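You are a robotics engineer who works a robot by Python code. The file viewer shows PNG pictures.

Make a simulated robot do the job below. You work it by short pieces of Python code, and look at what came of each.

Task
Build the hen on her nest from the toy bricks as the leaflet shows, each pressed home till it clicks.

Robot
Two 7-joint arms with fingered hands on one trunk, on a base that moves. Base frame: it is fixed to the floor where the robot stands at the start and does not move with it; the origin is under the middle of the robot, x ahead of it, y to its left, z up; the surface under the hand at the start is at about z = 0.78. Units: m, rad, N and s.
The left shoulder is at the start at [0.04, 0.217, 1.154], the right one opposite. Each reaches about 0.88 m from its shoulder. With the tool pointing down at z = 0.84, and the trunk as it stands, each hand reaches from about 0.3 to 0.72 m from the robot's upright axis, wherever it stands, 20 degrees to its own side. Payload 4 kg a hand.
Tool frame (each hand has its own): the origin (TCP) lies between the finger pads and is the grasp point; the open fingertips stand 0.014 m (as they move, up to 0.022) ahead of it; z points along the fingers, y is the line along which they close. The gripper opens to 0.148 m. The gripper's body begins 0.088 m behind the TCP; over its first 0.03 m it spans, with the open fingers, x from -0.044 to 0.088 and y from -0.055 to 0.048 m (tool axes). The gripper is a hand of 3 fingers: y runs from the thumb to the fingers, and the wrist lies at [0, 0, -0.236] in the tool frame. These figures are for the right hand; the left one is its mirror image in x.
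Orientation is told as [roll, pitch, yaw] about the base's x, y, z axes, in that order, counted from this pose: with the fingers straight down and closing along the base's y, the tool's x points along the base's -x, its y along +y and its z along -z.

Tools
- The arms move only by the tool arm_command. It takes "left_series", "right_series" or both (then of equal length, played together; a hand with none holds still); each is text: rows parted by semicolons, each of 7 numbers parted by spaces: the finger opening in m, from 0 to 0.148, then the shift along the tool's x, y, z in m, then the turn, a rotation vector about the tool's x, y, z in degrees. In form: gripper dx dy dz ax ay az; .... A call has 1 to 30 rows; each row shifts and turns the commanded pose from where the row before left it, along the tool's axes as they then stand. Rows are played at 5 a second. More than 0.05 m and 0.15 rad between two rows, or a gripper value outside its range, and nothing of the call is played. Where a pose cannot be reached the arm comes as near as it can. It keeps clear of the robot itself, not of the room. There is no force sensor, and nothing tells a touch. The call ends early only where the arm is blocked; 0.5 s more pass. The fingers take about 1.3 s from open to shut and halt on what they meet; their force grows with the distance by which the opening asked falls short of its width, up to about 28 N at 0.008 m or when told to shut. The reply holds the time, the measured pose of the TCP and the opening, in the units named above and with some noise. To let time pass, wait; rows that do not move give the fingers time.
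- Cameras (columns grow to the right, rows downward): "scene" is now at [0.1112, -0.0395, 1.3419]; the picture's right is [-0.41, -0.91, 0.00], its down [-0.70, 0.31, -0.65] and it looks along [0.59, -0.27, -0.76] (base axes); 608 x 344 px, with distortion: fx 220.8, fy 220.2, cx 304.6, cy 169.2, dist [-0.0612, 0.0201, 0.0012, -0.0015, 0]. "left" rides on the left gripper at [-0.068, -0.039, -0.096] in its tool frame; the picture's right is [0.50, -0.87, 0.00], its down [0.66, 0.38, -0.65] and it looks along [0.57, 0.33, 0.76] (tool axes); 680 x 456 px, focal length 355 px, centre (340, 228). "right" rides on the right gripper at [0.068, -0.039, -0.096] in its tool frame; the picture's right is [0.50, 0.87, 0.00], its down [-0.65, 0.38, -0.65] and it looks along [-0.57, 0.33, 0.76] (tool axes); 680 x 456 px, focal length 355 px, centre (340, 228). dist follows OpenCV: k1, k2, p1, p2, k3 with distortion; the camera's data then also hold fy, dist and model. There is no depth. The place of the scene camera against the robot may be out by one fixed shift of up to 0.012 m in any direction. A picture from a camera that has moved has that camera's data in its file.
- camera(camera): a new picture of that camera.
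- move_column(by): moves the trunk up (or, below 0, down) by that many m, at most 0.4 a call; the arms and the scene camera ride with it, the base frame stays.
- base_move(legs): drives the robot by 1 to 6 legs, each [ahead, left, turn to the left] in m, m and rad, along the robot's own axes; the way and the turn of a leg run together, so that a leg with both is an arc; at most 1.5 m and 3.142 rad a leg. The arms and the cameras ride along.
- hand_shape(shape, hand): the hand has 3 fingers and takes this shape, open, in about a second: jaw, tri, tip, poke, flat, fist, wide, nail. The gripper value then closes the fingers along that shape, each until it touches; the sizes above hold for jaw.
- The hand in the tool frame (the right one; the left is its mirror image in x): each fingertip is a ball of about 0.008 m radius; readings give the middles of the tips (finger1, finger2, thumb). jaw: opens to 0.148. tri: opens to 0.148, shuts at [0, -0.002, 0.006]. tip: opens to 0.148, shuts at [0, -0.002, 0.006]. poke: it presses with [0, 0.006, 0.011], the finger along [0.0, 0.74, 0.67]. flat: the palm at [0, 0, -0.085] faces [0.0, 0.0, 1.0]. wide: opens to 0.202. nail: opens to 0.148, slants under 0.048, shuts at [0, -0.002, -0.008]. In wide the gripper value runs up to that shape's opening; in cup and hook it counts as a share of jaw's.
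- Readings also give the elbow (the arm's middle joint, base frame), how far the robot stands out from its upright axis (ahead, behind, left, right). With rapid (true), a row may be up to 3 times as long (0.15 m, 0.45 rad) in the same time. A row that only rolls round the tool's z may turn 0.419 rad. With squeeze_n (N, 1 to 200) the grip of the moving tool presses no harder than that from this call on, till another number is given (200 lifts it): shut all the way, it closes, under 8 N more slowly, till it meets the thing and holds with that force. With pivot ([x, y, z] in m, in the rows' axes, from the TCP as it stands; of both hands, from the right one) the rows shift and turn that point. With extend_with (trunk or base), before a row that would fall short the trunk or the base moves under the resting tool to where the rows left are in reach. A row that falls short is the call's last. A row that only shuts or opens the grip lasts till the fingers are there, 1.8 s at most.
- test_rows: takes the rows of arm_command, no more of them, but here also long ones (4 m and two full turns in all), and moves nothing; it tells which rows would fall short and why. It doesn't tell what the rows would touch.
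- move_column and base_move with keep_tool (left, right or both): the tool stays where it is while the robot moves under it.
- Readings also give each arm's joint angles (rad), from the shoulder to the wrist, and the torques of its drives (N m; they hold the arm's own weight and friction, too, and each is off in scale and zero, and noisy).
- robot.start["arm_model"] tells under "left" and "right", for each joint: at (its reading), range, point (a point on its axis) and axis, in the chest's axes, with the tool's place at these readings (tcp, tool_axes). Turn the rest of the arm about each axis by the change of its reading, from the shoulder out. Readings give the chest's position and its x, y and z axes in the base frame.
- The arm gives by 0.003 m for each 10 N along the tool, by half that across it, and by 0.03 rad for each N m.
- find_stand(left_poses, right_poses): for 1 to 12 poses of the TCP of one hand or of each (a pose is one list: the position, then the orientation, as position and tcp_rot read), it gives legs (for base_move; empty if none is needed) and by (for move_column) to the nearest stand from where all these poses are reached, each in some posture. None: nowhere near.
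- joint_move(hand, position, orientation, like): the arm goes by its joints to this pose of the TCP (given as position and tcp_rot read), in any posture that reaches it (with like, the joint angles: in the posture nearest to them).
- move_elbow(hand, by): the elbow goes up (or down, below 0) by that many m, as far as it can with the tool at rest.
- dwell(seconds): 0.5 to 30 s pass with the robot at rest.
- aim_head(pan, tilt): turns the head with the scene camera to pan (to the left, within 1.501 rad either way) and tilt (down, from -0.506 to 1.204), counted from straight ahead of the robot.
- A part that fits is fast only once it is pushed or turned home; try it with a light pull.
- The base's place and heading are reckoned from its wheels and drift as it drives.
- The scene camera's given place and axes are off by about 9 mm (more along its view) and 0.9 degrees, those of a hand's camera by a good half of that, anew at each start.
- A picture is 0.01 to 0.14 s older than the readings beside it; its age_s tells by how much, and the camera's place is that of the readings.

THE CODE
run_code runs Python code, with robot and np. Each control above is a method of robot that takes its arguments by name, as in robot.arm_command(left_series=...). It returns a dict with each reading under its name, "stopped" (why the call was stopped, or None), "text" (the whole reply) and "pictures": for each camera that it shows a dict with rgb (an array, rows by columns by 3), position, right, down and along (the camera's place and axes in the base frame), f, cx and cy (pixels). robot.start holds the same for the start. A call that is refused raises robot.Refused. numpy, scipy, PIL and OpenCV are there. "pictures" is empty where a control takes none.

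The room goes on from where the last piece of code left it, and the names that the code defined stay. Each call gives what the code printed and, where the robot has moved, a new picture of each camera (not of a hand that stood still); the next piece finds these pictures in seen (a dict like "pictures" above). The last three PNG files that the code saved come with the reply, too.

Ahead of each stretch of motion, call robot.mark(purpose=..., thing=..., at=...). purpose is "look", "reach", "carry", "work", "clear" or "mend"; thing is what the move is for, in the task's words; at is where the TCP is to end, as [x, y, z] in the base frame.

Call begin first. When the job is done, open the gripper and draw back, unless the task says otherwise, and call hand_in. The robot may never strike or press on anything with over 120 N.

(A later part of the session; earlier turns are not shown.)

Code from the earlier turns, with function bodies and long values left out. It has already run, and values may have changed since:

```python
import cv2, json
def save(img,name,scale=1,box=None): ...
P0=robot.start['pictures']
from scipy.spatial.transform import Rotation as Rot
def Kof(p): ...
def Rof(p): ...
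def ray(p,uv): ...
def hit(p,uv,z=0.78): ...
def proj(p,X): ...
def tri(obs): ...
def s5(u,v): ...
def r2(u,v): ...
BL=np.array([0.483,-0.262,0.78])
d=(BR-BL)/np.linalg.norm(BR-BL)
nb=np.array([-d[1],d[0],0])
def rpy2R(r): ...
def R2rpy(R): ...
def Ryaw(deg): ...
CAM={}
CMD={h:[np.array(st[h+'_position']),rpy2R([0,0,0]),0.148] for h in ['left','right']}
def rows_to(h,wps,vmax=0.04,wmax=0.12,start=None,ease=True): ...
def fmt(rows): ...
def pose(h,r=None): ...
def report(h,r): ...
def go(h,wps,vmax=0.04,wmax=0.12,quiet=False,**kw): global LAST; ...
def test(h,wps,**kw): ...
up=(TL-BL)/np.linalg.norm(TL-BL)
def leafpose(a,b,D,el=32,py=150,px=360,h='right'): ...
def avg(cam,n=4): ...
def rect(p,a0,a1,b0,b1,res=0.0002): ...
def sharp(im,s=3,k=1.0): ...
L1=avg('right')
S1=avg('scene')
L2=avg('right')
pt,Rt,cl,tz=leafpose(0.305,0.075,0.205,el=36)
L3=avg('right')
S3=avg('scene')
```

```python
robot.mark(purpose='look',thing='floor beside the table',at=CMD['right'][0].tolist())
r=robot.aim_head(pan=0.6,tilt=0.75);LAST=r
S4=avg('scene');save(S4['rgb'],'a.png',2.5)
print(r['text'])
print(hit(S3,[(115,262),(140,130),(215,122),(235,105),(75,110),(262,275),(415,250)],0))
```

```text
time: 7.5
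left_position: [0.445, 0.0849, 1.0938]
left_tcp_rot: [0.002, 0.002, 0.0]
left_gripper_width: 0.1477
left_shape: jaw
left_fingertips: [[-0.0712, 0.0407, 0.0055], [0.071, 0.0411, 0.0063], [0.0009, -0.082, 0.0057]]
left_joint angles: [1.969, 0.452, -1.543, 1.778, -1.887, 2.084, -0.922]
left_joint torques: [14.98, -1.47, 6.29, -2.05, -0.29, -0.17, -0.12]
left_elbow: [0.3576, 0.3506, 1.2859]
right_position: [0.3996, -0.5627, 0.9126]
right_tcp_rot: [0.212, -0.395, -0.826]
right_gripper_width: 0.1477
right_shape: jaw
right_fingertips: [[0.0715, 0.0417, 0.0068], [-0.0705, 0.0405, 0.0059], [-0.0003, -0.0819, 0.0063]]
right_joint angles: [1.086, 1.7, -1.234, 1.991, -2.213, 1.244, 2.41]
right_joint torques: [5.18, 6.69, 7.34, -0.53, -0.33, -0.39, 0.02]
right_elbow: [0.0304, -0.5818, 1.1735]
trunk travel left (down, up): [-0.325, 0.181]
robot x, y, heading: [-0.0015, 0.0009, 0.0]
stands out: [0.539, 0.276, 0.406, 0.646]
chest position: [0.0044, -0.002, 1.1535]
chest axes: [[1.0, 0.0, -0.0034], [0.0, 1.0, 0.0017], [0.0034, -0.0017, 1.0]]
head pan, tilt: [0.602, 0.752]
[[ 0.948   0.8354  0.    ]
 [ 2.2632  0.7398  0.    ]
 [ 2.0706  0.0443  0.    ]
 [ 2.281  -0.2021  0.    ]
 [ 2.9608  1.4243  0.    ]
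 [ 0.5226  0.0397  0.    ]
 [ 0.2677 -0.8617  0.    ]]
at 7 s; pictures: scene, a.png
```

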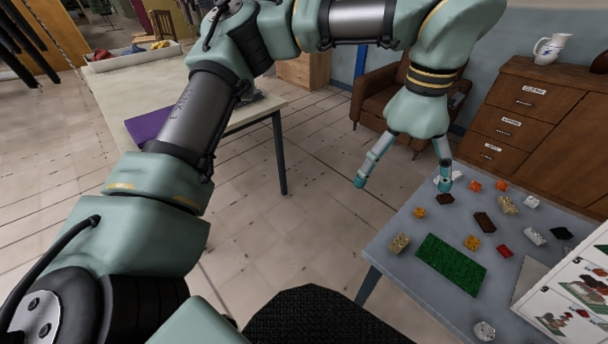

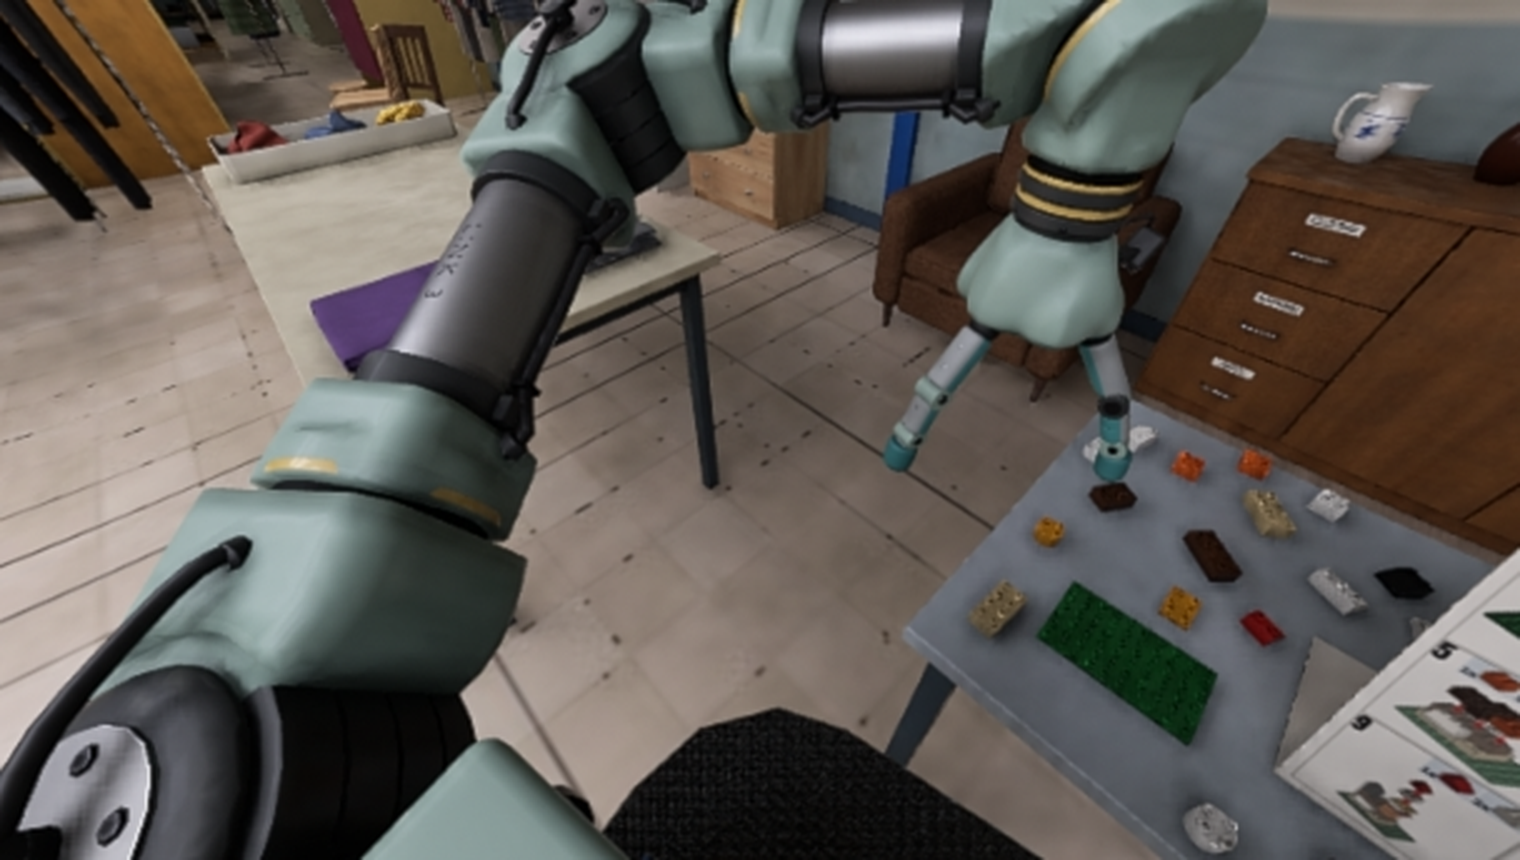

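```python
def s25(u,v): return (u/2.5-.3,v/2.5-.3)
def uvw(X):
    X=np.atleast_2d(X);return np.c_[X@nb,-(X@d),X[:,2]]
foot=hit(S4,s25(712,487),0);print('foot',foot,uvw(foot))
for z in (0.72,0.75,0.78):
    X=hit(S4,[s25(719,257),s25(566,322),s25(305,380),s25(204,168),s25(690,282)],z);print(z,X,uvw(X))
print(uvw(hit(S4,[s25(905,632),s25(1128,398)],0.78)))
print('cabinet',hit(S4,[s25(1138,388),s25(1510,552)],0),'chair',hit(S4,[s25(887,325),s25(1035,400)],0))
print(uvw(hit(S4,[s25(1138,388),s25(1510,552),s25(887,325),s25(1035,400)],0)))
print(uvw(hit(S4,[s25(1403,582),s25(1420,630),s25(1336,591)],0.79)))
print(S4['position'])
save(P0['left']['rgb'],'a.png',2)
```

```text
foot [[0.9596 0.8399 0.    ]] [[0.7551 1.0277 0.    ]]
0.72 [[1.106  0.8737 0.72  ]
 [0.6895 0.9601 0.72  ]
 [0.2742 1.2284 0.72  ]
 [0.6493 2.9231 0.72  ]
 [0.9672 0.8514 0.72  ]] [[0.8907 1.0924 0.72  ]
 [0.4654 1.0866 0.72  ]
 [0.0019 1.2586 0.72  ]
 [0.0013 2.9943 0.72  ]
 [0.76   1.0406 0.72  ]]
0.75 [[1.0587 0.8349 0.75  ]
 [0.6619 0.9172 0.75  ]
 [0.2663 1.1728 0.75  ]
 [0.6236 2.7872 0.75  ]
 [0.9265 0.8137 0.75  ]] [[0.8529 1.0442 0.75  ]
 [0.4478 1.0387 0.75  ]
 [0.0062 1.2026 0.75  ]
 [0.0056 2.8561 0.75  ]
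 [0.7284 0.9949 0.75  ]]
0.78 [[1.0114 0.7961 0.78  ]
 [0.6344 0.8743 0.78  ]
 [0.2584 1.1172 0.78  ]
 [0.598  2.6512 0.78  ]
 [0.8857 0.7759 0.78  ]] [[0.8151 0.9961 0.78  ]
 [0.4301 0.9909 0.78  ]
 [0.0105 1.1466 0.78  ]
 [0.01   2.7178 0.78  ]
 [0.6968 0.9492 0.78  ]]
[[0.3954 0.1749 0.78  ]
 [0.9883 0.1596 0.78  ]]
cabinet [[ 2.3043 -0.2362  0.    ]
 [ 2.091  -1.2739  0.    ]] chair [[2.1395 0.7804 0.    ]
 [1.9899 0.091  0.    ]]
[[ 2.3008  0.268   0.    ]
 [ 2.3171 -0.7911  0.    ]
 [ 1.9199  1.225   0.    ]
 [ 1.923   0.5195  0.    ]]
[[ 0.8688 -0.2024  0.79  ]
 [ 0.8044 -0.222   0.79  ]
 [ 0.7957 -0.1498  0.79  ]]
[0.1078 0.0548 1.353 ]
at 7 s; pictures: a.png
```

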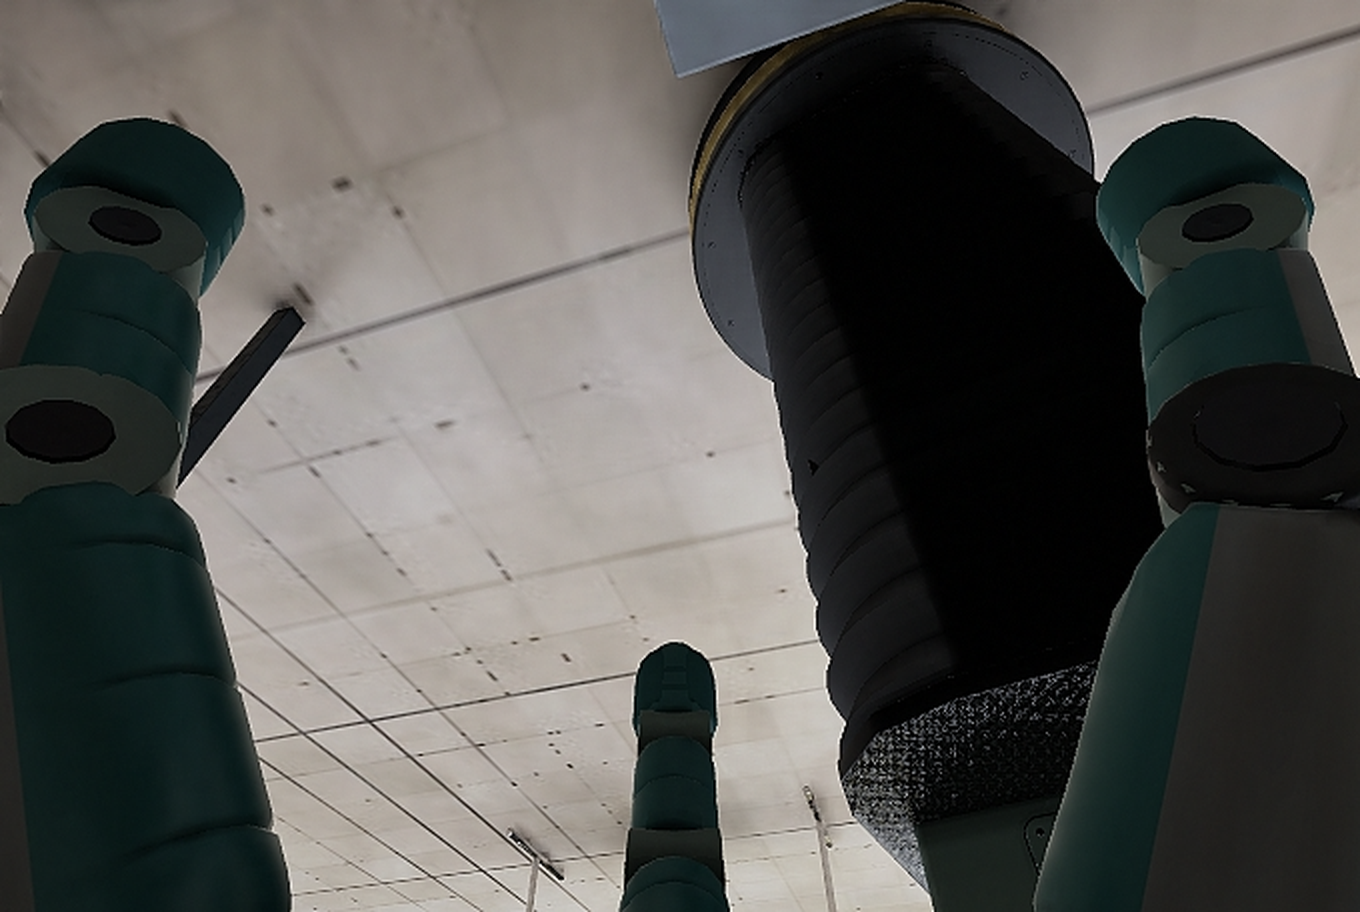

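```python
from scipy.optimize import least_squares
AM=robot.start['arm_model']
def rodr(a,t):
    K=np.array([[0,-a[2],a[1]],[a[2],0,-a[0]],[-a[1],a[0],0]]);return np.eye(3)+np.sin(t)*K+(1-np.cos(t))*K@K
ARM={h:dict(at=np.array(AM[h]['at']),rng=np.array(AM[h]['range']),pt=np.array(AM[h]['point']),ax=np.array([np.array(a)/np.linalg.norm(a) for a in AM[h]['axis']]),tcp=np.array(AM[h]['tcp']),R=np.array(AM[h]['tool_axes']).T) for h in AM}
def fk(h,q):
    A=ARM[h];R=np.eye(3);t=np.zeros(3);pts=[];axs=[]
    for i in range(7):
        pts.append(R@A['pt'][i]+t);axs.append(R@A['ax'][i])
        Ri=rodr(A['ax'][i],q[i]-A['at'][i]);t=t+R@(A['pt'][i]-Ri@A['pt'][i]);R=R@Ri
    return R@A['tcp']+t,R@A['R'],np.array(pts),np.array(axs)
def ik(h,p,R,q0,it=60,margin=0.05):
    q=np.array(q0,float);A=ARM[h]
    for k in range(it):
        pc,Rc,pts,axs=fk(h,q)
        e=np.r_[p-pc,0.2*cv2.Rodrigues(R@Rc.T)[0].ravel()]
        if np.linalg.norm(e)<3e-4: return q,True
        J=np.r_[np.cross(axs,pc-pts).T,0.2*axs.T]
        dq=J.T@np.linalg.solve(J@J.T+1e-4*np.eye(6),e);m=np.abs(dq).max()
        if m>0.3:dq*=0.3/m
        q=np.clip(q+dq,A['rng'][:,0]+margin,A['rng'][:,1]-margin)
    return q,False
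print(fk('right',LAST['right_joint angles'])[0]+np.array(LAST['chest position']),LAST['right_position'])
TY=np.arctan2(nb[1],nb[0]);print(np.degrees(TY))
def uv2xy(u,v): return (u*nb-v*d)[:2]
BUV={'plate':(0.539,-0.009),'plL':(0.539,0.05),'plR':(0.539,-0.07),'tanA':(0.477,0.111),'yelr':(0.618,0.116),'brown1':(0.735,0.083),'white1':(0.805,0.131),'white2':(0.88,0.10),'or1':(0.87,0.03),'or2':(0.943,-0.037),'white3':(0.935,-0.126),'tanB':(0.858,-0.073),'brown2':(0.733,-0.041),'red':(0.67,-0.111),'yel':(0.63,-0.039),'egg':(0.428,-0.127),'brown3':(0.454,-0.217),'white4':(0.798,-0.146),'black':(0.869,-0.2),'g1':(0.8,-0.25),'g2':(0.92,-0.3)}
def rel(stand,u,v):
    su,sv,hd=stand;c,s=np.cos(np.radians(hd)),np.sin(np.radians(hd));du,dv=u-su,v-sv
    return np.array([c*du+s*dv,-s*du+c*dv])
def oracle(h,stand,names,z=0.795,yaw=0):
    out=[]
    for k in names:
        xy=rel(stand,*BUV[k])
        r=robot.find_stand(**{h+'_poses':[[xy[0]-0.0015,xy[1]+0.001,z,0,0,np.radians(yaw)]]})
        out.append((k,xy.round(2).tolist(),r.get('legs'),r.get('by')))
    return out
r=robot.find_stand(left_poses=[[0.45,0.1,0.8,0,0,0]]);print(r)
for stand in [(0.62,0.46,-120),(0.55,0.46,-130)]:
    print(stand)
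    for o in oracle('left',stand,BUV): print('  ',o)
```

```text
[ 0.3968 -0.5629  0.9185] [0.3996, -0.5627, 0.9126]
-12.49891945963871
{'stopped': None, 'text': 'legs: []\nby: 0.0', 'legs': [], 'by': 0.0, 'pictures': {}}
(0.62, 0.46, -120)
   ('plate', [0.45, 0.16], [], 0.0)
   ('plL', [0.4, 0.13], [], 0.0)
   ('plR', [0.5, 0.19], [], 0.0)
   ('tanA', [0.37, 0.05], [], 0.0)
   ('yelr', [0.3, 0.17], [], 0.0)
   ('brown1', [0.27, 0.29], [], 0.0)
   ('white1', [0.19, 0.32], [], 0.1)
   ('white2', [0.18, 0.41], [], 0.1)
   ('or1', [0.25, 0.43], [], 0.0)
   ('or2', [0.27, 0.53], [], 0.0)
   ('white3', [0.35, 0.57], [], 0.0)
   ('tanB', [0.34, 0.47], [], 0.0)
   ('brown2', [0.38, 0.35], [], 0.0)
   ('red', [0.47, 0.33], [], 0.0)
   ('yel', [0.43, 0.26], [], 0.0)
   ('egg', [0.6, 0.13], [[0.075, 0.0, 0.0]], 0.0)
   ('brown3', [0.67, 0.19], [[0.15, 0.0, 0.0]], 0.0)
   ('white4', [0.44, 0.46], [], 0.0)
   ('black', [0.45, 0.55], [[0.075, 0.0, 0.0]], 0.0)
   ('g1', [0.52, 0.51], [[0.075, 0.0, 0.0]], 0.0)
   ('g2', [0.51, 0.64], [[0.075, 0.15, 0.0]], 0.0)
(0.55, 0.46, -130)
   ('plate', [0.37, 0.29], [], 0.0)
   ('plL', [0.32, 0.26], [], 0.0)
   ('plR', [0.41, 0.33], [], 0.0)
   ('tanA', [0.31, 0.17], [], 0.0)
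   ('yelr', [0.22, 0.27], [], 0.1)
   ('brown1', [0.17, 0.38], [], 0.1)
   ('white1', [0.09, 0.41], [], 0.1)
   ('white2', [0.06, 0.48], [], 0.0)
   ('or1', [0.12, 0.52], [], 0.0)
   ('or2', [0.13, 0.62], [], 0.0)
   ('white3', [0.2, 0.67], [], 0.0)
   ('tanB', [0.21, 0.58], [], 0.0)
   ('brown2', [0.27, 0.46], [], 0.0)
   ('red', [0.36, 0.46], [], 0.0)
   ('yel', [0.33, 0.38], [], 0.0)
   ('egg', [0.53, 0.28], [], 0.0)
   ('brown3', [0.58, 0.36], [[0.075, 0.0, 0.0]], 0.0)
   ('white4', [0.3, 0.58], [], 0.0)
   ('black', [0.3, 0.67], [[0.075, 0.0, 0.0]], 0.0)
   ('g1', [0.38, 0.65], [[0.0, 0.075, 0.0]], 0.0)
   ('g2', [0.34, 0.77], [[0.075, 0.15, 0.0]], 0.0)
at 7 s; pictures: scene
```

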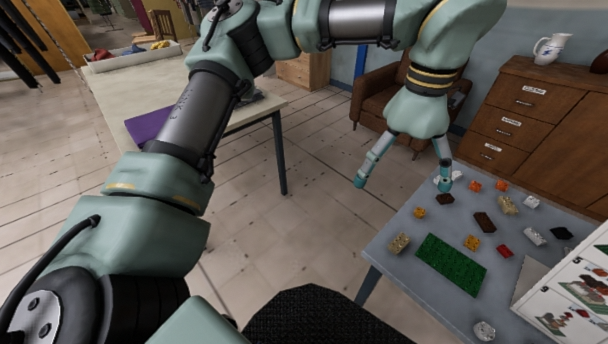

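```python
park=np.array([0.27,-0.42,1.09])
test('right',[(park,Ryaw(-20),0.064)])
robot.mark(purpose='clear',thing='leaflet',at=park.tolist())
r=go('right',[(park,Ryaw(-20),0.064)])
print(r['right_fingertips'],r['right_elbow'],r['stands out'])
```

```text
7 every row is in reach
right fingertips at the last pose, as now bent (base frame): [[0.216, -0.357, 1.085], [0.349, -0.405, 1.085], [0.24, -0.496, 1.085]]
t 10.3 stop None pos [ 0.2679 -0.4201  1.0906] err mm [-2.1 -0.1  0.6] rot err deg [-0.01  0.13 -0.17] w 0.064
[[0.0341, 0.0203, 0.0059], [-0.0347, 0.0206, 0.0059], [-0.0004, -0.0389, 0.0054]] [0.0848, -0.5793, 1.1845] [0.539, 0.276, 0.406, 0.649]
at 10 s; pictures: scene, right
```

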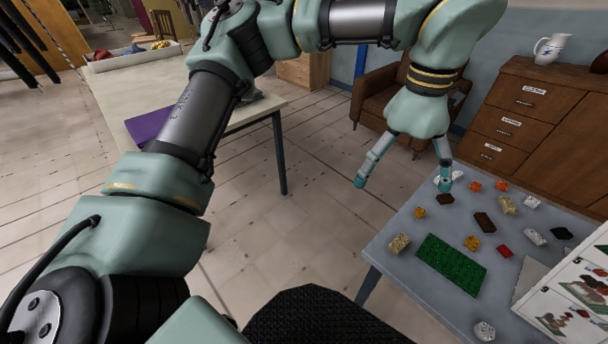

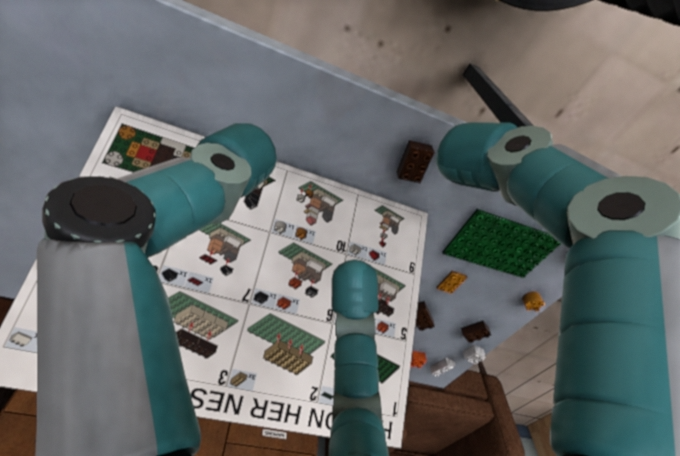

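```python
def twist(stand_xy,dth,cur):
    c,s=np.cos(cur[2]),np.sin(cur[2]);dxy=np.array([[c,s],[-s,c]])@(stand_xy-np.array(cur[:2]))
    if abs(dth)<1e-6: return dxy
    V=np.array([[np.sin(dth),-(1-np.cos(dth))],[1-np.cos(dth),np.sin(dth)]])/dth
    return np.linalg.solve(V,dxy)
cur=LAST['robot x, y, heading'];goal=uv2xy(0.53,0.465);dth=np.radians(-120)+TY-cur[2]
w=twist(goal,dth,cur);print(goal,dth,w)
for s in np.linspace(0.1,1,10):
    t=dth*s;V=np.array([[np.sin(t),-(1-np.cos(t))],[1-np.cos(t),np.sin(t)]])/dth
    xy=V@w;q=uvw([xy[0],xy[1],0])[0];print(q[:2],np.hypot(max(0.395-q[0],0),max(q[1]-0.175,0)).round(3))
c,s=np.cos(dth),np.sin(dth)
robot.mark(purpose='reach',thing='toy bricks',at=[goal[0]+c*0.445-s*0.085,goal[1]+s*0.445+c*0.085,1.094])
r=robot.base_move(legs=[[float(w[0]),float(w[1]),float(dth)]]);LAST=r;print(r['text'])
```

```text
[0.6181 0.3393] -2.3125423999054813 [-0.076   0.8886]
[-0.0166  0.0874] 0.412
[-0.0128  0.1763] 0.408
[0.0114 0.262 ] 0.393
[0.0545 0.3398] 0.378
[0.1143 0.4057] 0.363
[0.1876 0.4561] 0.349
[0.2705 0.4884] 0.337
[0.3587 0.5008] 0.328
[0.4473 0.4927] 0.318
[0.5317 0.4644] 0.289
time: 16.2
left_position: [0.3364, -0.0375, 1.0936]
left_tcp_rot: [0.002, 0.002, -2.421]
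left_gripper_width: 0.1477
left_shape: jaw
left_fingertips: [[-0.0712, 0.0407, 0.0055], [0.071, 0.0411, 0.0063], [0.0009, -0.082, 0.0057]]
left_joint angles: [1.969, 0.449, -1.543, 1.777, -1.887, 2.084, -0.922]
left_joint torques: [15.63, -0.62, 6.05, -2.05, -0.26, -0.14, -0.08]
left_elbow: [0.5774, -0.1743, 1.2902]
right_position: [0.1381, 0.4594, 1.0922]
right_tcp_rot: [0.0, 0.0, -2.774]
right_gripper_width: 0.064
right_shape: jaw
right_fingertips: [[0.0341, 0.0203, 0.0059], [-0.0347, 0.0206, 0.0059], [-0.0004, -0.0389, 0.0054]]
right_joint angles: [2.046, 1.503, -1.37, 2.224, -2.416, 2.887, 1.449]
right_joint torques: [6.92, -5.77, 5.12, -2.01, -0.1, 0.05, -0.09]
right_elbow: [0.1708, 0.6995, 1.182]
trunk travel left (down, up): [-0.325, 0.181]
robot x, y, heading: [0.615, 0.3188, -2.425]
stands out: [0.539, 0.276, 0.406, 0.649]
chest position: [0.6114, 0.317, 1.1536]
chest axes: [[-0.7524, -0.6587, -0.0035], [0.6587, -0.7524, 0.0008], [-0.0032, -0.0017, 1.0]]
head pan, tilt: [0.602, 0.752]
cut short: leg 1
at 16 s; pictures: scene, right, left
```

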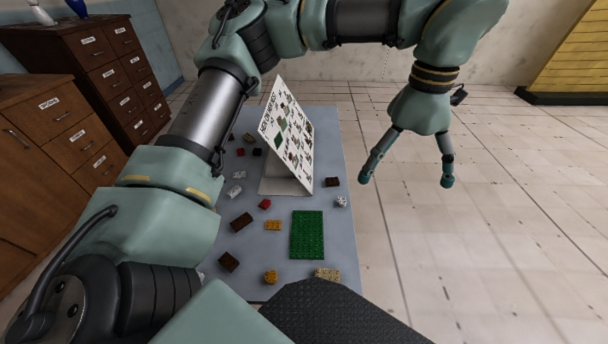

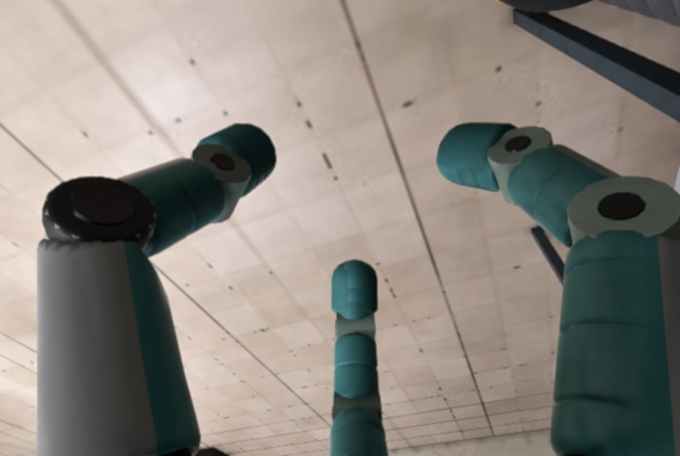

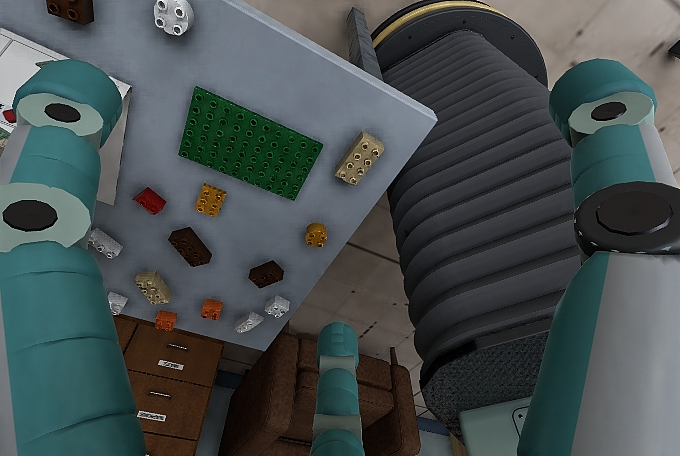

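```python
print({k:v for k,v in r.items() if k in('stopped','cut short')})
S5=avg('scene',6);LL0=avg('left',4)
save(S5['rgb'],'a.png',6,(180,65,390,310));save(LL0['rgb'],'b.png',2.2)
print(uvw([0.615,0.3188,0]),np.degrees(-2.425-TY))
print(S5['position'],LL0['position'])
print(uvw(hit(LL0,[(437,119),(267,350)],0.78)))
```

```text
{'stopped': None, 'cut short': 'leg 1'}
[[0.5314 0.4443 0.    ]] -126.44334585958592
[0.5713 0.2059 1.3529] [ 0.2597 -0.0523  1.1894]
[[0.3841 0.1852 0.78  ]
 [0.9766 0.1433 0.78  ]]
at 16 s; pictures: a.png, b.png
```

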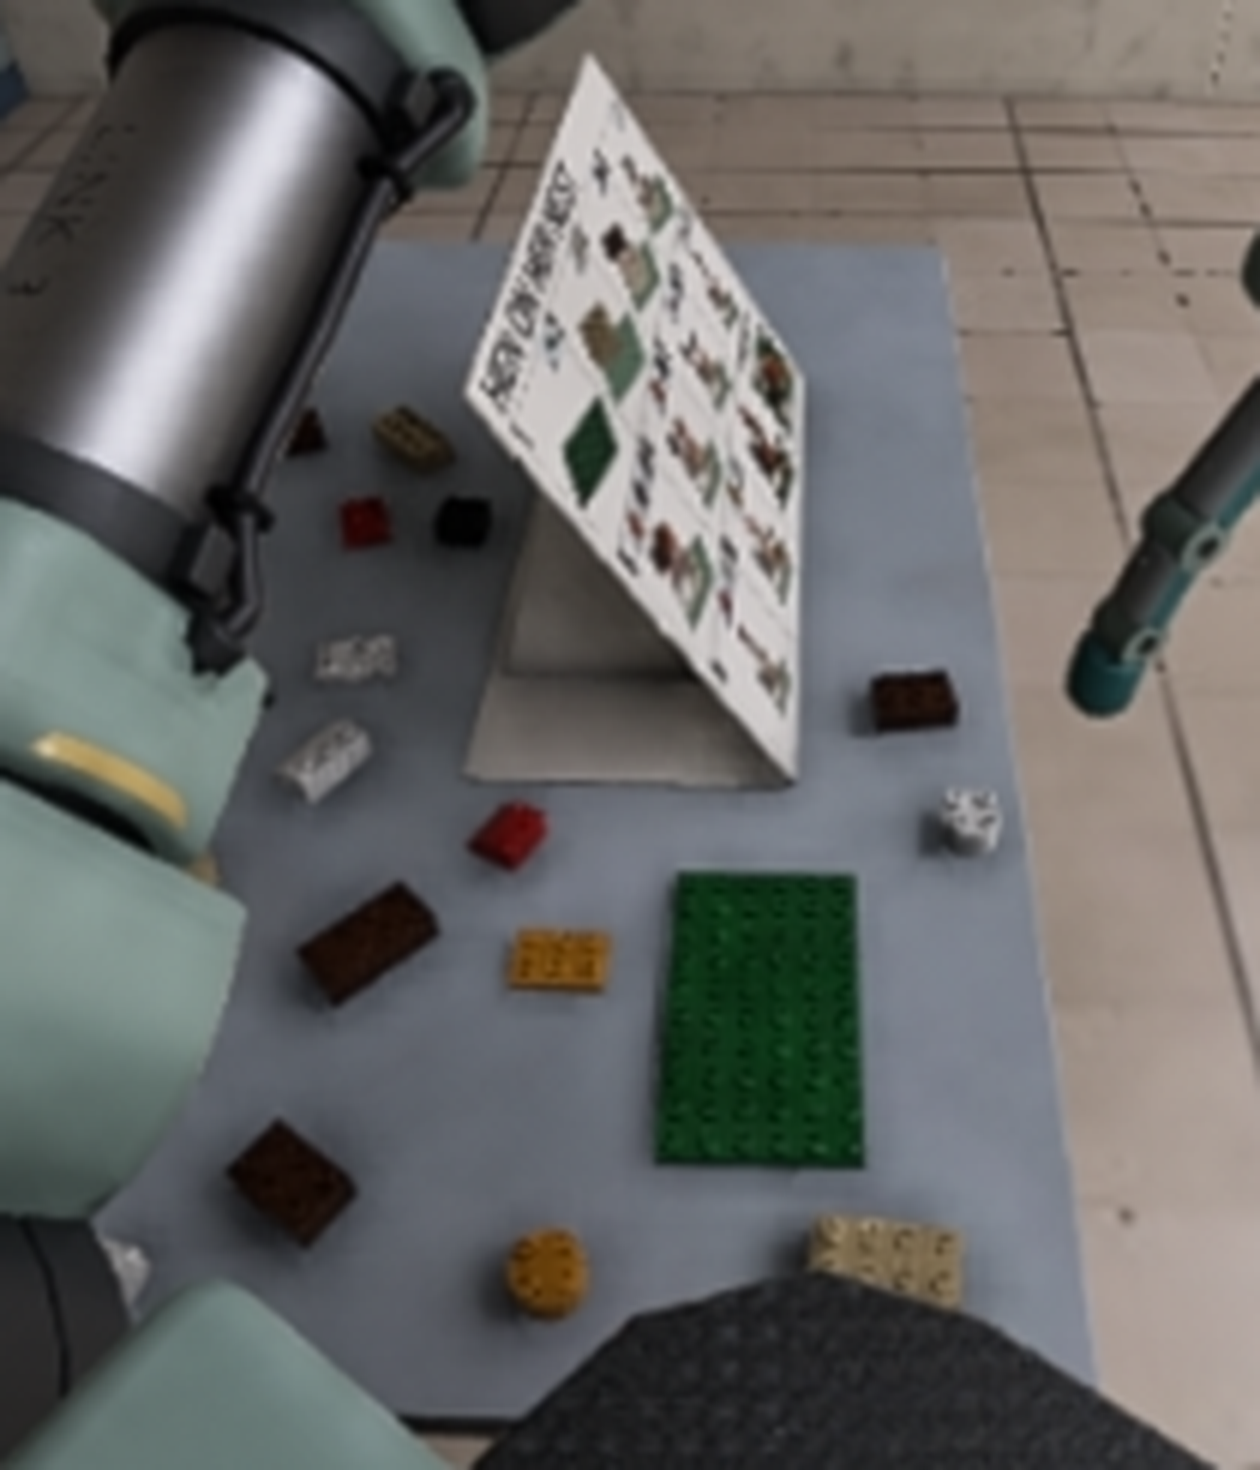

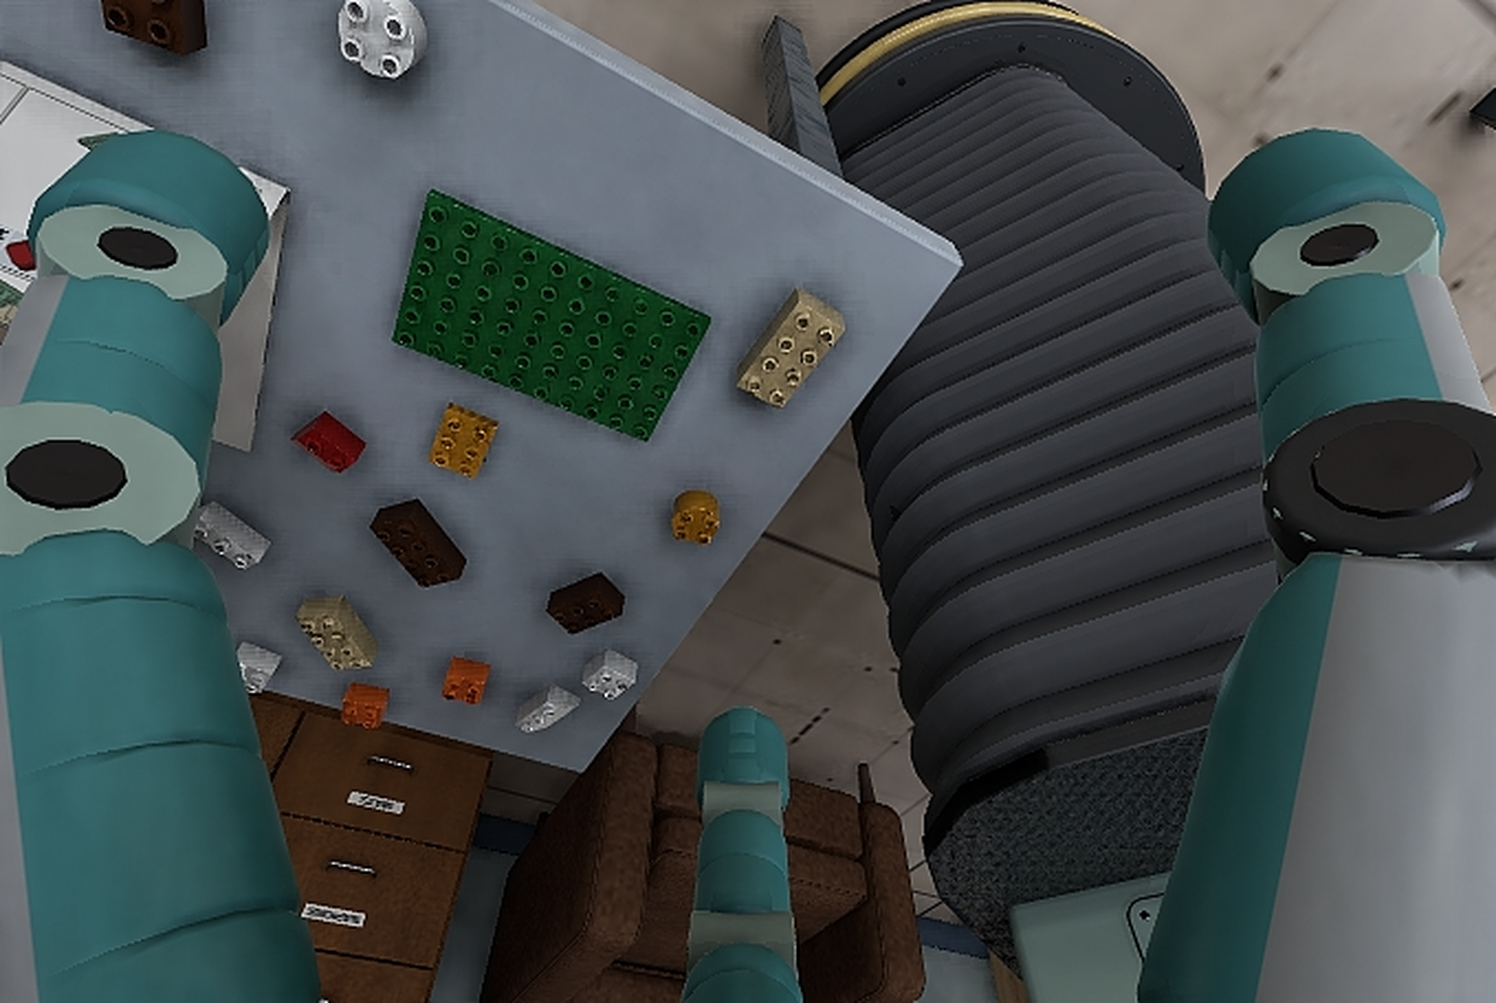

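```python
def s6(u,v): return (180+u/6-.42,65+v/6-.42)
for k,uv in {'tanC':(413,438),'brown22':(305,435),'redp':(365,520),'black':(463,520),'whitep':(357,658),'white4':(325,760),'red':(510,835),'brown3':(914,700),'egg':(970,820),'yel':(558,960),'yelr':(547,1272),'brown1':(292,1182)}.items():
    X=hit(S5,s6(*uv),0.79);print(k,X,uvw(X))
X=hit(S5,[s6(680,872),s6(856,875),s6(865,1166),s6(655,1163)],0.785);print(X,uvw(X))
X=hit(S5,[s6(797,785),s6(466,775),s6(806,380),s6(942,248),s6(1100,1380),s6(420,1420)],0.78);print(X,uvw(X))
X=hit(LL0,[(347,18),(354,8),(363,13)],0);print('leg',X,np.linalg.norm(X[:,:2]-[0.615,0.3188],axis=1))
X=hit(LL0,[(431/2.2,190/2.2),(711/2.2,318/2.2),(647/2.2,441/2.2),(391/2.2,342/2.2)],0.785);print(X,uvw(X))
```

```text
tanC [[ 0.6146 -0.6362  0.79  ]] [[ 0.7377 -0.4881  0.79  ]]
brown22 [[ 0.6926 -0.6611  0.79  ]] [[ 0.8192 -0.4956  0.79  ]]
redp [[ 0.6529 -0.5458  0.79  ]] [[ 0.7556 -0.3916  0.79  ]]
black [[ 0.5876 -0.5286  0.79  ]] [[ 0.6881 -0.3889  0.79  ]]
whitep [[ 0.6631 -0.409   0.79  ]] [[ 0.7359 -0.2558  0.79  ]]
white4 [[ 0.6838 -0.3294  0.79  ]] [[ 0.7389 -0.1736  0.79  ]]
red [[ 0.5886 -0.2504  0.79  ]] [[ 0.6288 -0.1171  0.79  ]]
brown3 [[ 0.3468 -0.291   0.79  ]] [[ 0.4016 -0.2091  0.79  ]]
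egg [[ 0.3474 -0.1987  0.79  ]] [[ 0.3822 -0.1188  0.79  ]]
yel [[ 0.575  -0.1672  0.79  ]] [[ 0.5976 -0.0388  0.79  ]]
yelr [[ 0.6016 -0.0193  0.79  ]] [[0.5916 0.1114 0.79  ]]
brown1 [[ 0.7039 -0.0838  0.79  ]] [[0.7053 0.0705 0.79  ]]
[[ 0.5052 -0.208   0.785 ]
 [ 0.4165 -0.1831  0.785 ]
 [ 0.4599 -0.0321  0.785 ]
 [ 0.549  -0.0565  0.785 ]] [[ 0.5382 -0.0937  0.785 ]
 [ 0.4462 -0.0886  0.785 ]
 [ 0.4559  0.0682  0.785 ]
 [ 0.5482  0.0636  0.785 ]]
[[ 0.4285 -0.2538  0.78  ]
 [ 0.608  -0.3075  0.78  ]
 [ 0.3081 -0.653   0.78  ]
 [ 0.1246 -0.8371  0.78  ]
 [ 0.3951  0.0743  0.78  ]
 [ 0.6586  0.0214  0.78  ]] [[ 0.4732 -0.1551  0.78  ]
 [ 0.6601 -0.1686  0.78  ]
 [ 0.4421 -0.5708  0.78  ]
 [ 0.3028 -0.7903  0.78  ]
 [ 0.3697  0.1581  0.78  ]
 [ 0.6384  0.1634  0.78  ]]
leg [[0.469  0.0103 0.    ]
 [0.4404 0.025  0.    ]
 [0.4476 0.0534 0.    ]] [0.3413 0.3418 0.3138]
[[ 0.4292 -0.1833  0.785 ]
 [ 0.4724 -0.0317  0.785 ]
 [ 0.5662 -0.0579  0.785 ]
 [ 0.5236 -0.2121  0.785 ]] [[ 0.4587 -0.0861  0.785 ]
 [ 0.4681  0.0713  0.785 ]
 [ 0.5653  0.066   0.785 ]
 [ 0.5571 -0.0938  0.785 ]]
at 16 s; pictures: none, as the robot has not moved
```

```python
BUV.pop('g1');BUV.pop('g2');BUV['bslope']=BUV.pop('black')
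BUV.update(tanC=(0.808,-0.469),brown22=(0.89,-0.471),redp=(0.82,-0.372),black=(0.752,-0.373))
def sync(h,r=None):
    p,R=pose(h,r);CMD[h][0]=p;CMD[h][1]=R
sync('left');sync('right')
def rob2base(xy,z,yaw):
    x,y,th=LAST['robot x, y, heading'];c,s=np.cos(th),np.sin(th)
    return np.array([x+c*xy[0]-s*xy[1],y+s*xy[0]+c*xy[1],z]),Ryaw(yaw+np.degrees(th))
def emu(stand,k,dz,z=0.797):
    xy=rel(stand,*BUV[k]);az=np.degrees(np.arctan2(xy[1]-0.217,xy[0]-0.04))
    p,R=rob2base(xy,z-dz,np.clip(az+40,-60,150))
    mid=np.array([0.04,0.217])+0.42*np.array([np.cos(np.radians(az)),np.sin(np.radians(az))])
    p0,R0_=rob2base(mid,0.95-dz,np.clip(az+40,-60,150))
    rows,_=rows_to('left',[(p0,R0_,0.08,1),(p+[0,0,0.08],R,0.08,1),(p,R,0.08,1)])
    t=robot.test_rows(left_series=fmt(rows))['text'].split('\n')
    return xy.round(2),round(float(np.hypot(xy[0]-0.035,xy[1]-0.217)),2),t[0][:170]
import time
t0=time.time()
for stand,dz in [((1.26,0.0,120),0.08)]:
    print(stand,dz)
    for k in BUV: print('  ',k,*emu(stand,k,dz))
print(time.time()-t0)
```

```text
(1.26, 0.0, 120) 0.08
   plate [0.35 0.63] 0.52 every row is in reach
   plL [0.4 0.6] 0.53 every row is in reach
   plR [0.3  0.66] 0.52 every row is in reach
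   tanA [0.49 0.62] 0.61 every row is in reach
   yelr [0.42 0.5 ] 0.48 every row is in reach
   brown1 [0.33 0.41] 0.36 every row is in reach
   white1 [0.34 0.33] 0.33 every row is in reach
   white2 [0.28 0.28] 0.25 every row is in reach
   or1 [0.22 0.32] 0.21 left hand would fall short: row 2, 3 (row 2: joint 4 at its end (1 is at the shoulder); short by 0.039 m and 0.0 rad; another posture of the arm reaches the last pose; wi
   or2 [0.13 0.29] 0.12 left hand would fall short: row 2, 3 (row 2: joint 4 at its end (1 is at the shoulder); short by 0.144 m and 0.0 rad; the last pose is in reach with the trunk moved by 0.
   white3 [0.05 0.34] 0.13 left hand would fall short: row 2, 3 (row 2: joint 4 at its end (1 is at the shoulder); short by 0.129 m and 0.0 rad; the last pose is in reach with the trunk moved by 0.
   tanB [0.14 0.38] 0.2 left hand would fall short: row 2, 3 (row 2: joint 4 at its end (1 is at the shoulder); short by 0.056 m and 0.0 rad; another posture of the arm reaches the last pose; wi
   brown2 [0.23 0.48] 0.32 every row is in reach
   red [0.2  0.57] 0.39 every row is in reach
   yel [0.28 0.57] 0.43 every row is in reach
   egg [0.31 0.78] 0.63 left hand would fall short: row 3 (row 3: the arm is stretched; short by 0.047 m and 0.0 rad; the last pose is in reach with the trunk moved by -0.05 m; with extend_with 
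   brown3 [0.22 0.81] 0.62 every row is in reach
   white4 [0.1  0.47] 0.27 every row is in reach
   bslope [0.02 0.44] 0.22 left hand would fall short: row 1, 2, 3 (row 1: joint 4 at its end (1 is at the shoulder); short by 0.461 m and 1.466 rad; another posture of the arm reaches the last pos
   tanC [-0.18  0.63] 0.46 left hand would fall short: row 1, 2, 3 (row 1: joint 4 at its end (1 is at the shoulder); short by 0.6 m and 1.92 rad; another posture of the arm reaches the last pose; 
   brown22 [-0.22  0.56] 0.43 left hand would fall short: row 1, 2, 3 (row 1: joint 4 at its end (1 is at the shoulder); short by 0.633 m and 1.972 rad; another posture of the arm reaches the last pos
   redp [-0.1   0.57] 0.38 left hand would fall short: row 1, 2, 3 (row 1: joint 4 at its end (1 is at the shoulder); short by 0.573 m and 1.885 rad; another posture of the arm reaches the last pos
   black [-0.07  0.63] 0.42 left hand would fall short: row 1, 2, 3 (row 1: joint 4 at its end (1 is at the shoulder); short by 0.535 m and 1.745 rad; another posture of the arm reaches the last pos
12.289438486099243
at 16 s; pictures: scene
```

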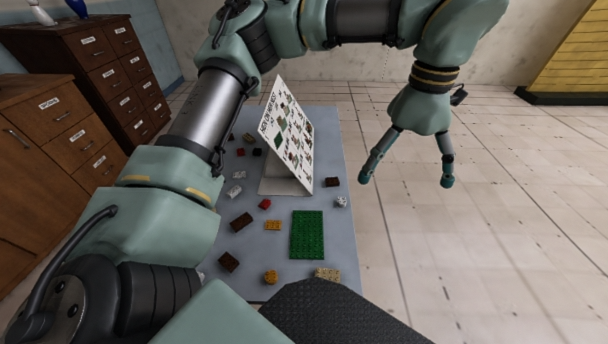

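```python
def ortho(p,c,z,half=(0.1,0.07),res=0.0002,ang=0.0,img=None):
    """top view at height z; picture right = direction ang, picture up = ang+90deg"""
    ex=np.array([np.cos(ang),np.sin(ang),0]);ey=np.array([-np.sin(ang),np.cos(ang),0])
    nx,ny=int(round(half[0]/res)),int(round(half[1]/res))
    A,B=np.meshgrid(np.arange(-nx,nx+1)*res,np.arange(ny,-ny-1,-1)*res)
    X=np.array([c[0],c[1],z])+A[...,None]*ex+B[...,None]*ey
    q=(X-p['position'])@Rof(p);q[...,2]=np.maximum(q[...,2],1e-3)
    u=(q[...,0]/q[...,2]*p['f']+p['cx']).astype(np.float32);v=(q[...,1]/q[...,2]*p['f']+p['cy']).astype(np.float32)
    return cv2.remap(p['rgb'] if img is None else img,u,v,cv2.INTER_CUBIC)
def gam(im,g=0.6): return (255*(im/255.)**g).astype(np.uint8)
PA=np.radians(-105.9)
save(gam(ortho(LL0,(0.50,-0.08),0.79,(0.16,0.12),0.00022,PA),0.8),'a.png')
print({k:v for k,v in LL0.items() if k!='rgb'})
```

```text
{'position': array([ 0.2597, -0.0523,  1.1894]), 'right': array([-0.1932,  0.9811,  0.0004]), 'down': array([0.7408, 0.1456, 0.6558]), 'along': array([ 0.6433,  0.127 , -0.755 ]), 'f': 354.9, 'cx': 340.0, 'cy': 228.0, 'age_s': 0.056}
at 16 s; pictures: a.png
```

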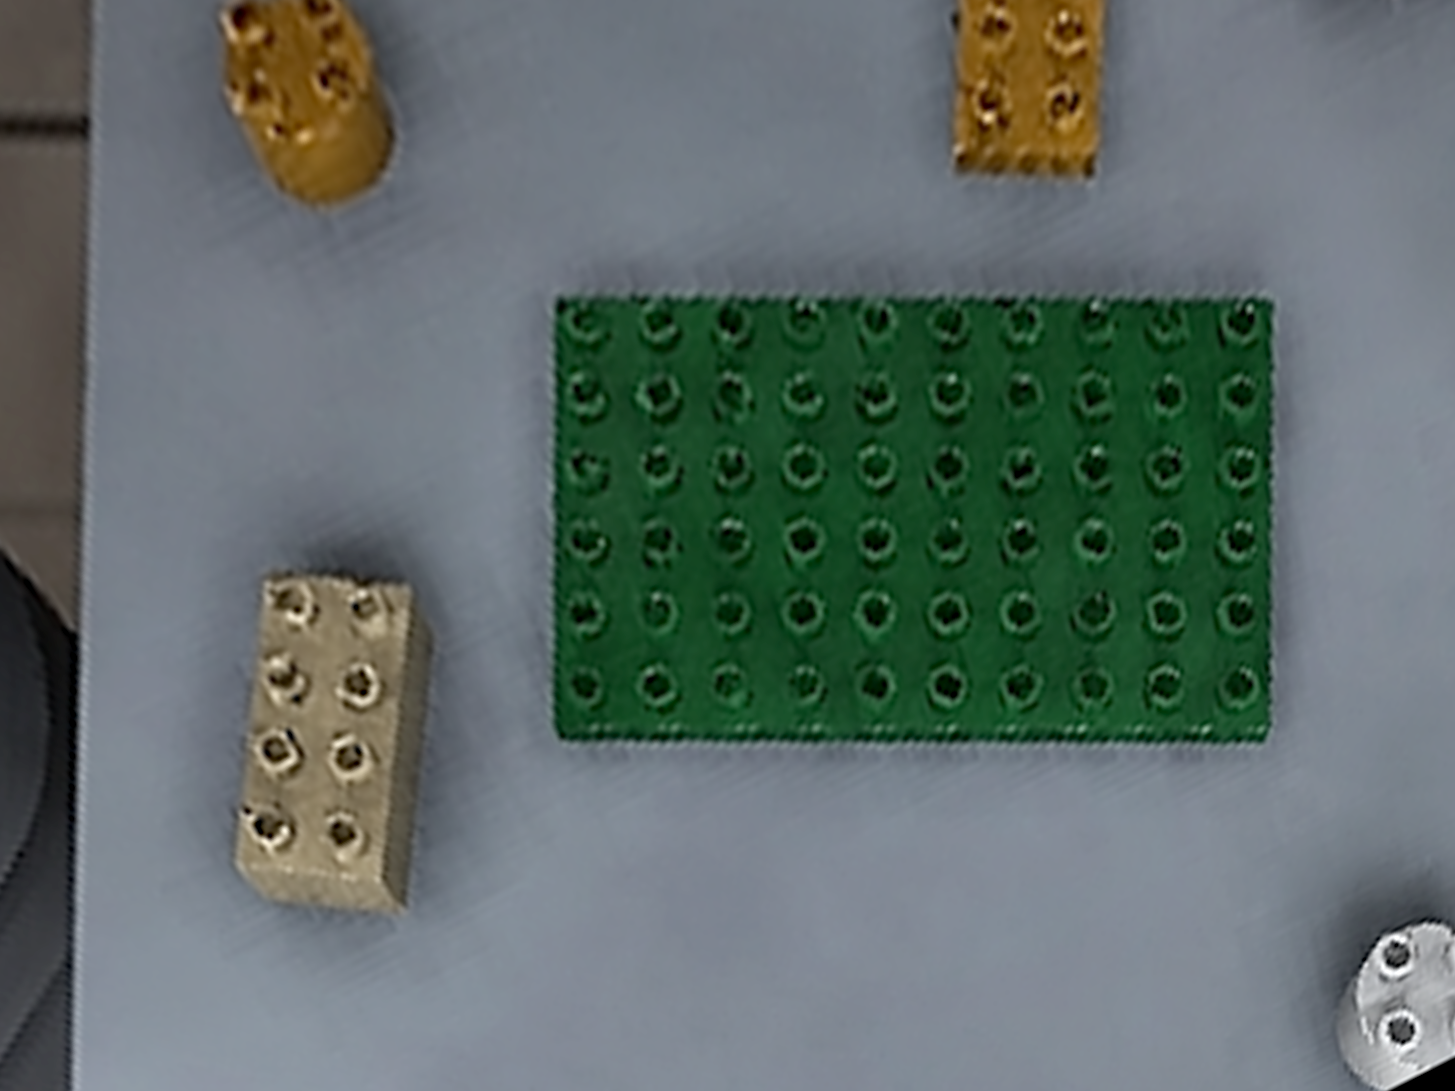

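```python
def o2w(px,py,c,half,res,ang):
    nx,ny=int(round(half[0]/res)),int(round(half[1]/res))
    a=(px-nx)*res;b=(ny-py)*res
    return np.array([c[0]+a*np.cos(ang)-b*np.sin(ang),c[1]+a*np.sin(ang)+b*np.cos(ang)])
PC=o2w(913,504,(0.50,-0.08),(0.16,0.12),0.00022,PA);print('plate centre',PC)
q=o2w(317,718,(0.50,-0.08),(0.16,0.12),0.00022,PA);cp=LL0['position']
tanA=cp[:2]+(q-cp[:2])*(cp[2]-0.8025)/(cp[2]-0.79);print('tanA',tanA)
def Rz(a): return Rot.from_euler('z',a).as_matrix()
def pl(i,j,z): # plate frame in mm from its centre
    return np.r_[PC,0]+Rz(PA)@np.array([i,j,0])/1000+[0,0,z]
def campose(p,R,h='left'):
    Rc=R@CAM[h][1];return dict(position=p+R@CAM[h][0],right=Rc[:,0],down=Rc[:,1],along=Rc[:,2],f=354.9,cx=340.,cy=228.)
corn=np.array([pl(a,b,0.787) for a,b in[(-80,-48),(80,-48),(80,48),(-80,48)]])
W1=(pl(-10,-25,0.965),Rot.from_rotvec(np.radians(14)*(Rz(PA)@np.array([0,-1,0]))).as_matrix()@Ryaw(-95),0.135)
W2=(pl(-55,-25,0.895),Ryaw(-50),0.125)
W3=(np.r_[tanA,0.845]+Rz(PA)@np.array([0.02,0,0]),Ryaw(-22),0.11)
for W in(W1,W2,W3): print(W[0],proj(campose(W[0],W[1]),corn).round(0).tolist())
test('left',[W1,W2,W3]);
```

```text
plate centre [ 0.4975 -0.1218]
tanA [0.481 0.015]
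[ 0.4762 -0.1054  0.965 ] [[407.0, 191.0], [351.0, -22.0], [225.0, 30.0], [304.0, 220.0]]
[ 0.4885 -0.0621  0.895 ] [[355.0, 151.0], [554.0, -196.0], [318.0, -415.0], [203.0, 83.0]]
[ 0.4755 -0.0042  0.845 ] [[383.0, 97.0], [908.0, -263.0], [1116.0, -1355.0], [210.0, -169.0]]
19 every row is in reach
left fingertips at the last pose, as now bent (base frame): [[0.559, 0.007, 0.84], [0.427, 0.061, 0.84], [0.447, -0.08, 0.84]]
at 16 s; pictures: scene
```

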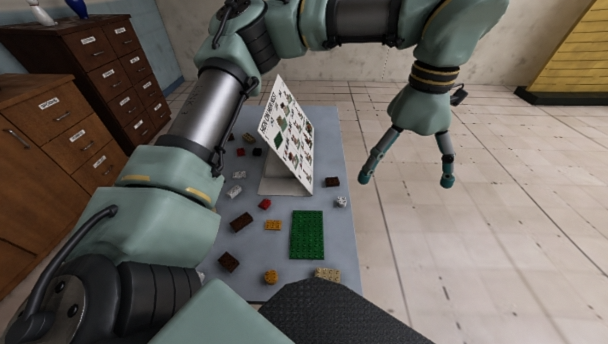

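```python
def tiltaway(R,deg):
    # lean the tool so that the camera looks more steeply down
    ax=R@CAM['left'][1][:,0]
    return Rot.from_rotvec(np.radians(deg)*ax).as_matrix()@R
W1=(pl(5,-35,0.96),tiltaway(Ryaw(-110),14),0.148)
W2=(pl(-15,-10,0.885),Ryaw(-60),0.14)
for W in(W1,W2): print(W[0],campose(W[0],W[1])['along'],proj(campose(W[0],W[1]),corn).round(0).tolist())
test('left',[W1,W2,W3]);
```

```text
[ 0.4624 -0.117   0.96  ] [ 0.3442  0.2897 -0.893 ] [[407.0, 199.0], [295.0, 22.0], [195.0, 103.0], [317.0, 253.0]]
[ 0.492  -0.1047  0.885 ] [-0.001   0.6525 -0.7577] [[367.0, 210.0], [493.0, -88.0], [257.0, -186.0], [225.0, 178.0]]
20 every row is in reach
left fingertips at the last pose, as now bent (base frame): [[0.558, 0.007, 0.84], [0.427, 0.061, 0.84], [0.446, -0.08, 0.84]]
at 16 s; pictures: scene
```

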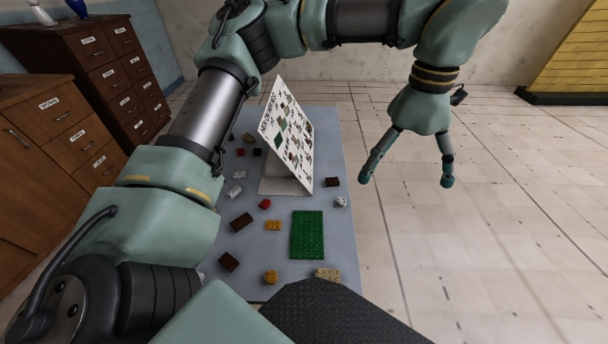

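```python
W2=(pl(15,-10,0.885),Ryaw(-62),0.14)
def snap(n=4):
    p=avg('left',n)
    # tool pose that belongs to the picture
    Rc=Rof(p);u,s,vt=np.linalg.svd(Rc@CAM['left'][1].T);Rt=u@vt
    p['Rt']=Rt;p['pt']=p['position']-Rt@CAM['left'][0];p['read']=LAST
    return p
robot.mark(purpose='reach',thing='tan 2x4 brick',at=[*tanA,0.798])
r=go('left',[W1]);V1=snap();print(V1['pt'],r['left_joint angles'])
r=go('left',[W2]);V2=snap();print(V2['pt'],r['left_joint angles'])
save(gam(ortho(V1,PC,0.79,(0.15,0.07),0.0002,PA),0.8),'a.png')
save(gam(ortho(V2,PC,0.79,(0.15,0.07),0.0002,PA),0.8),'b.png')
save(V2['rgb'],'c.png',2)
```

```text
t 19.0 stop None pos [ 0.4631 -0.1157  0.9618] err mm [0.7 1.3 1.8] rot err deg [ 0.12 -0.21 -0.21] w 0.1477
[ 0.4629 -0.1175  0.9629] [1.696, 0.969, -1.571, 2.384, -2.283, 1.874, -0.251]
t 21.1 stop None pos [ 0.4854 -0.1333  0.8872] err mm [1.7 0.2 2.2] rot err deg [ 0.1  -0.07  0.12] w 0.1405
[ 0.4859 -0.134   0.8867] [1.436, 0.984, -1.508, 2.19, -2.276, 1.911, 0.356]
at 21 s; pictures: scene, left, a.png, b.png, c.png
```

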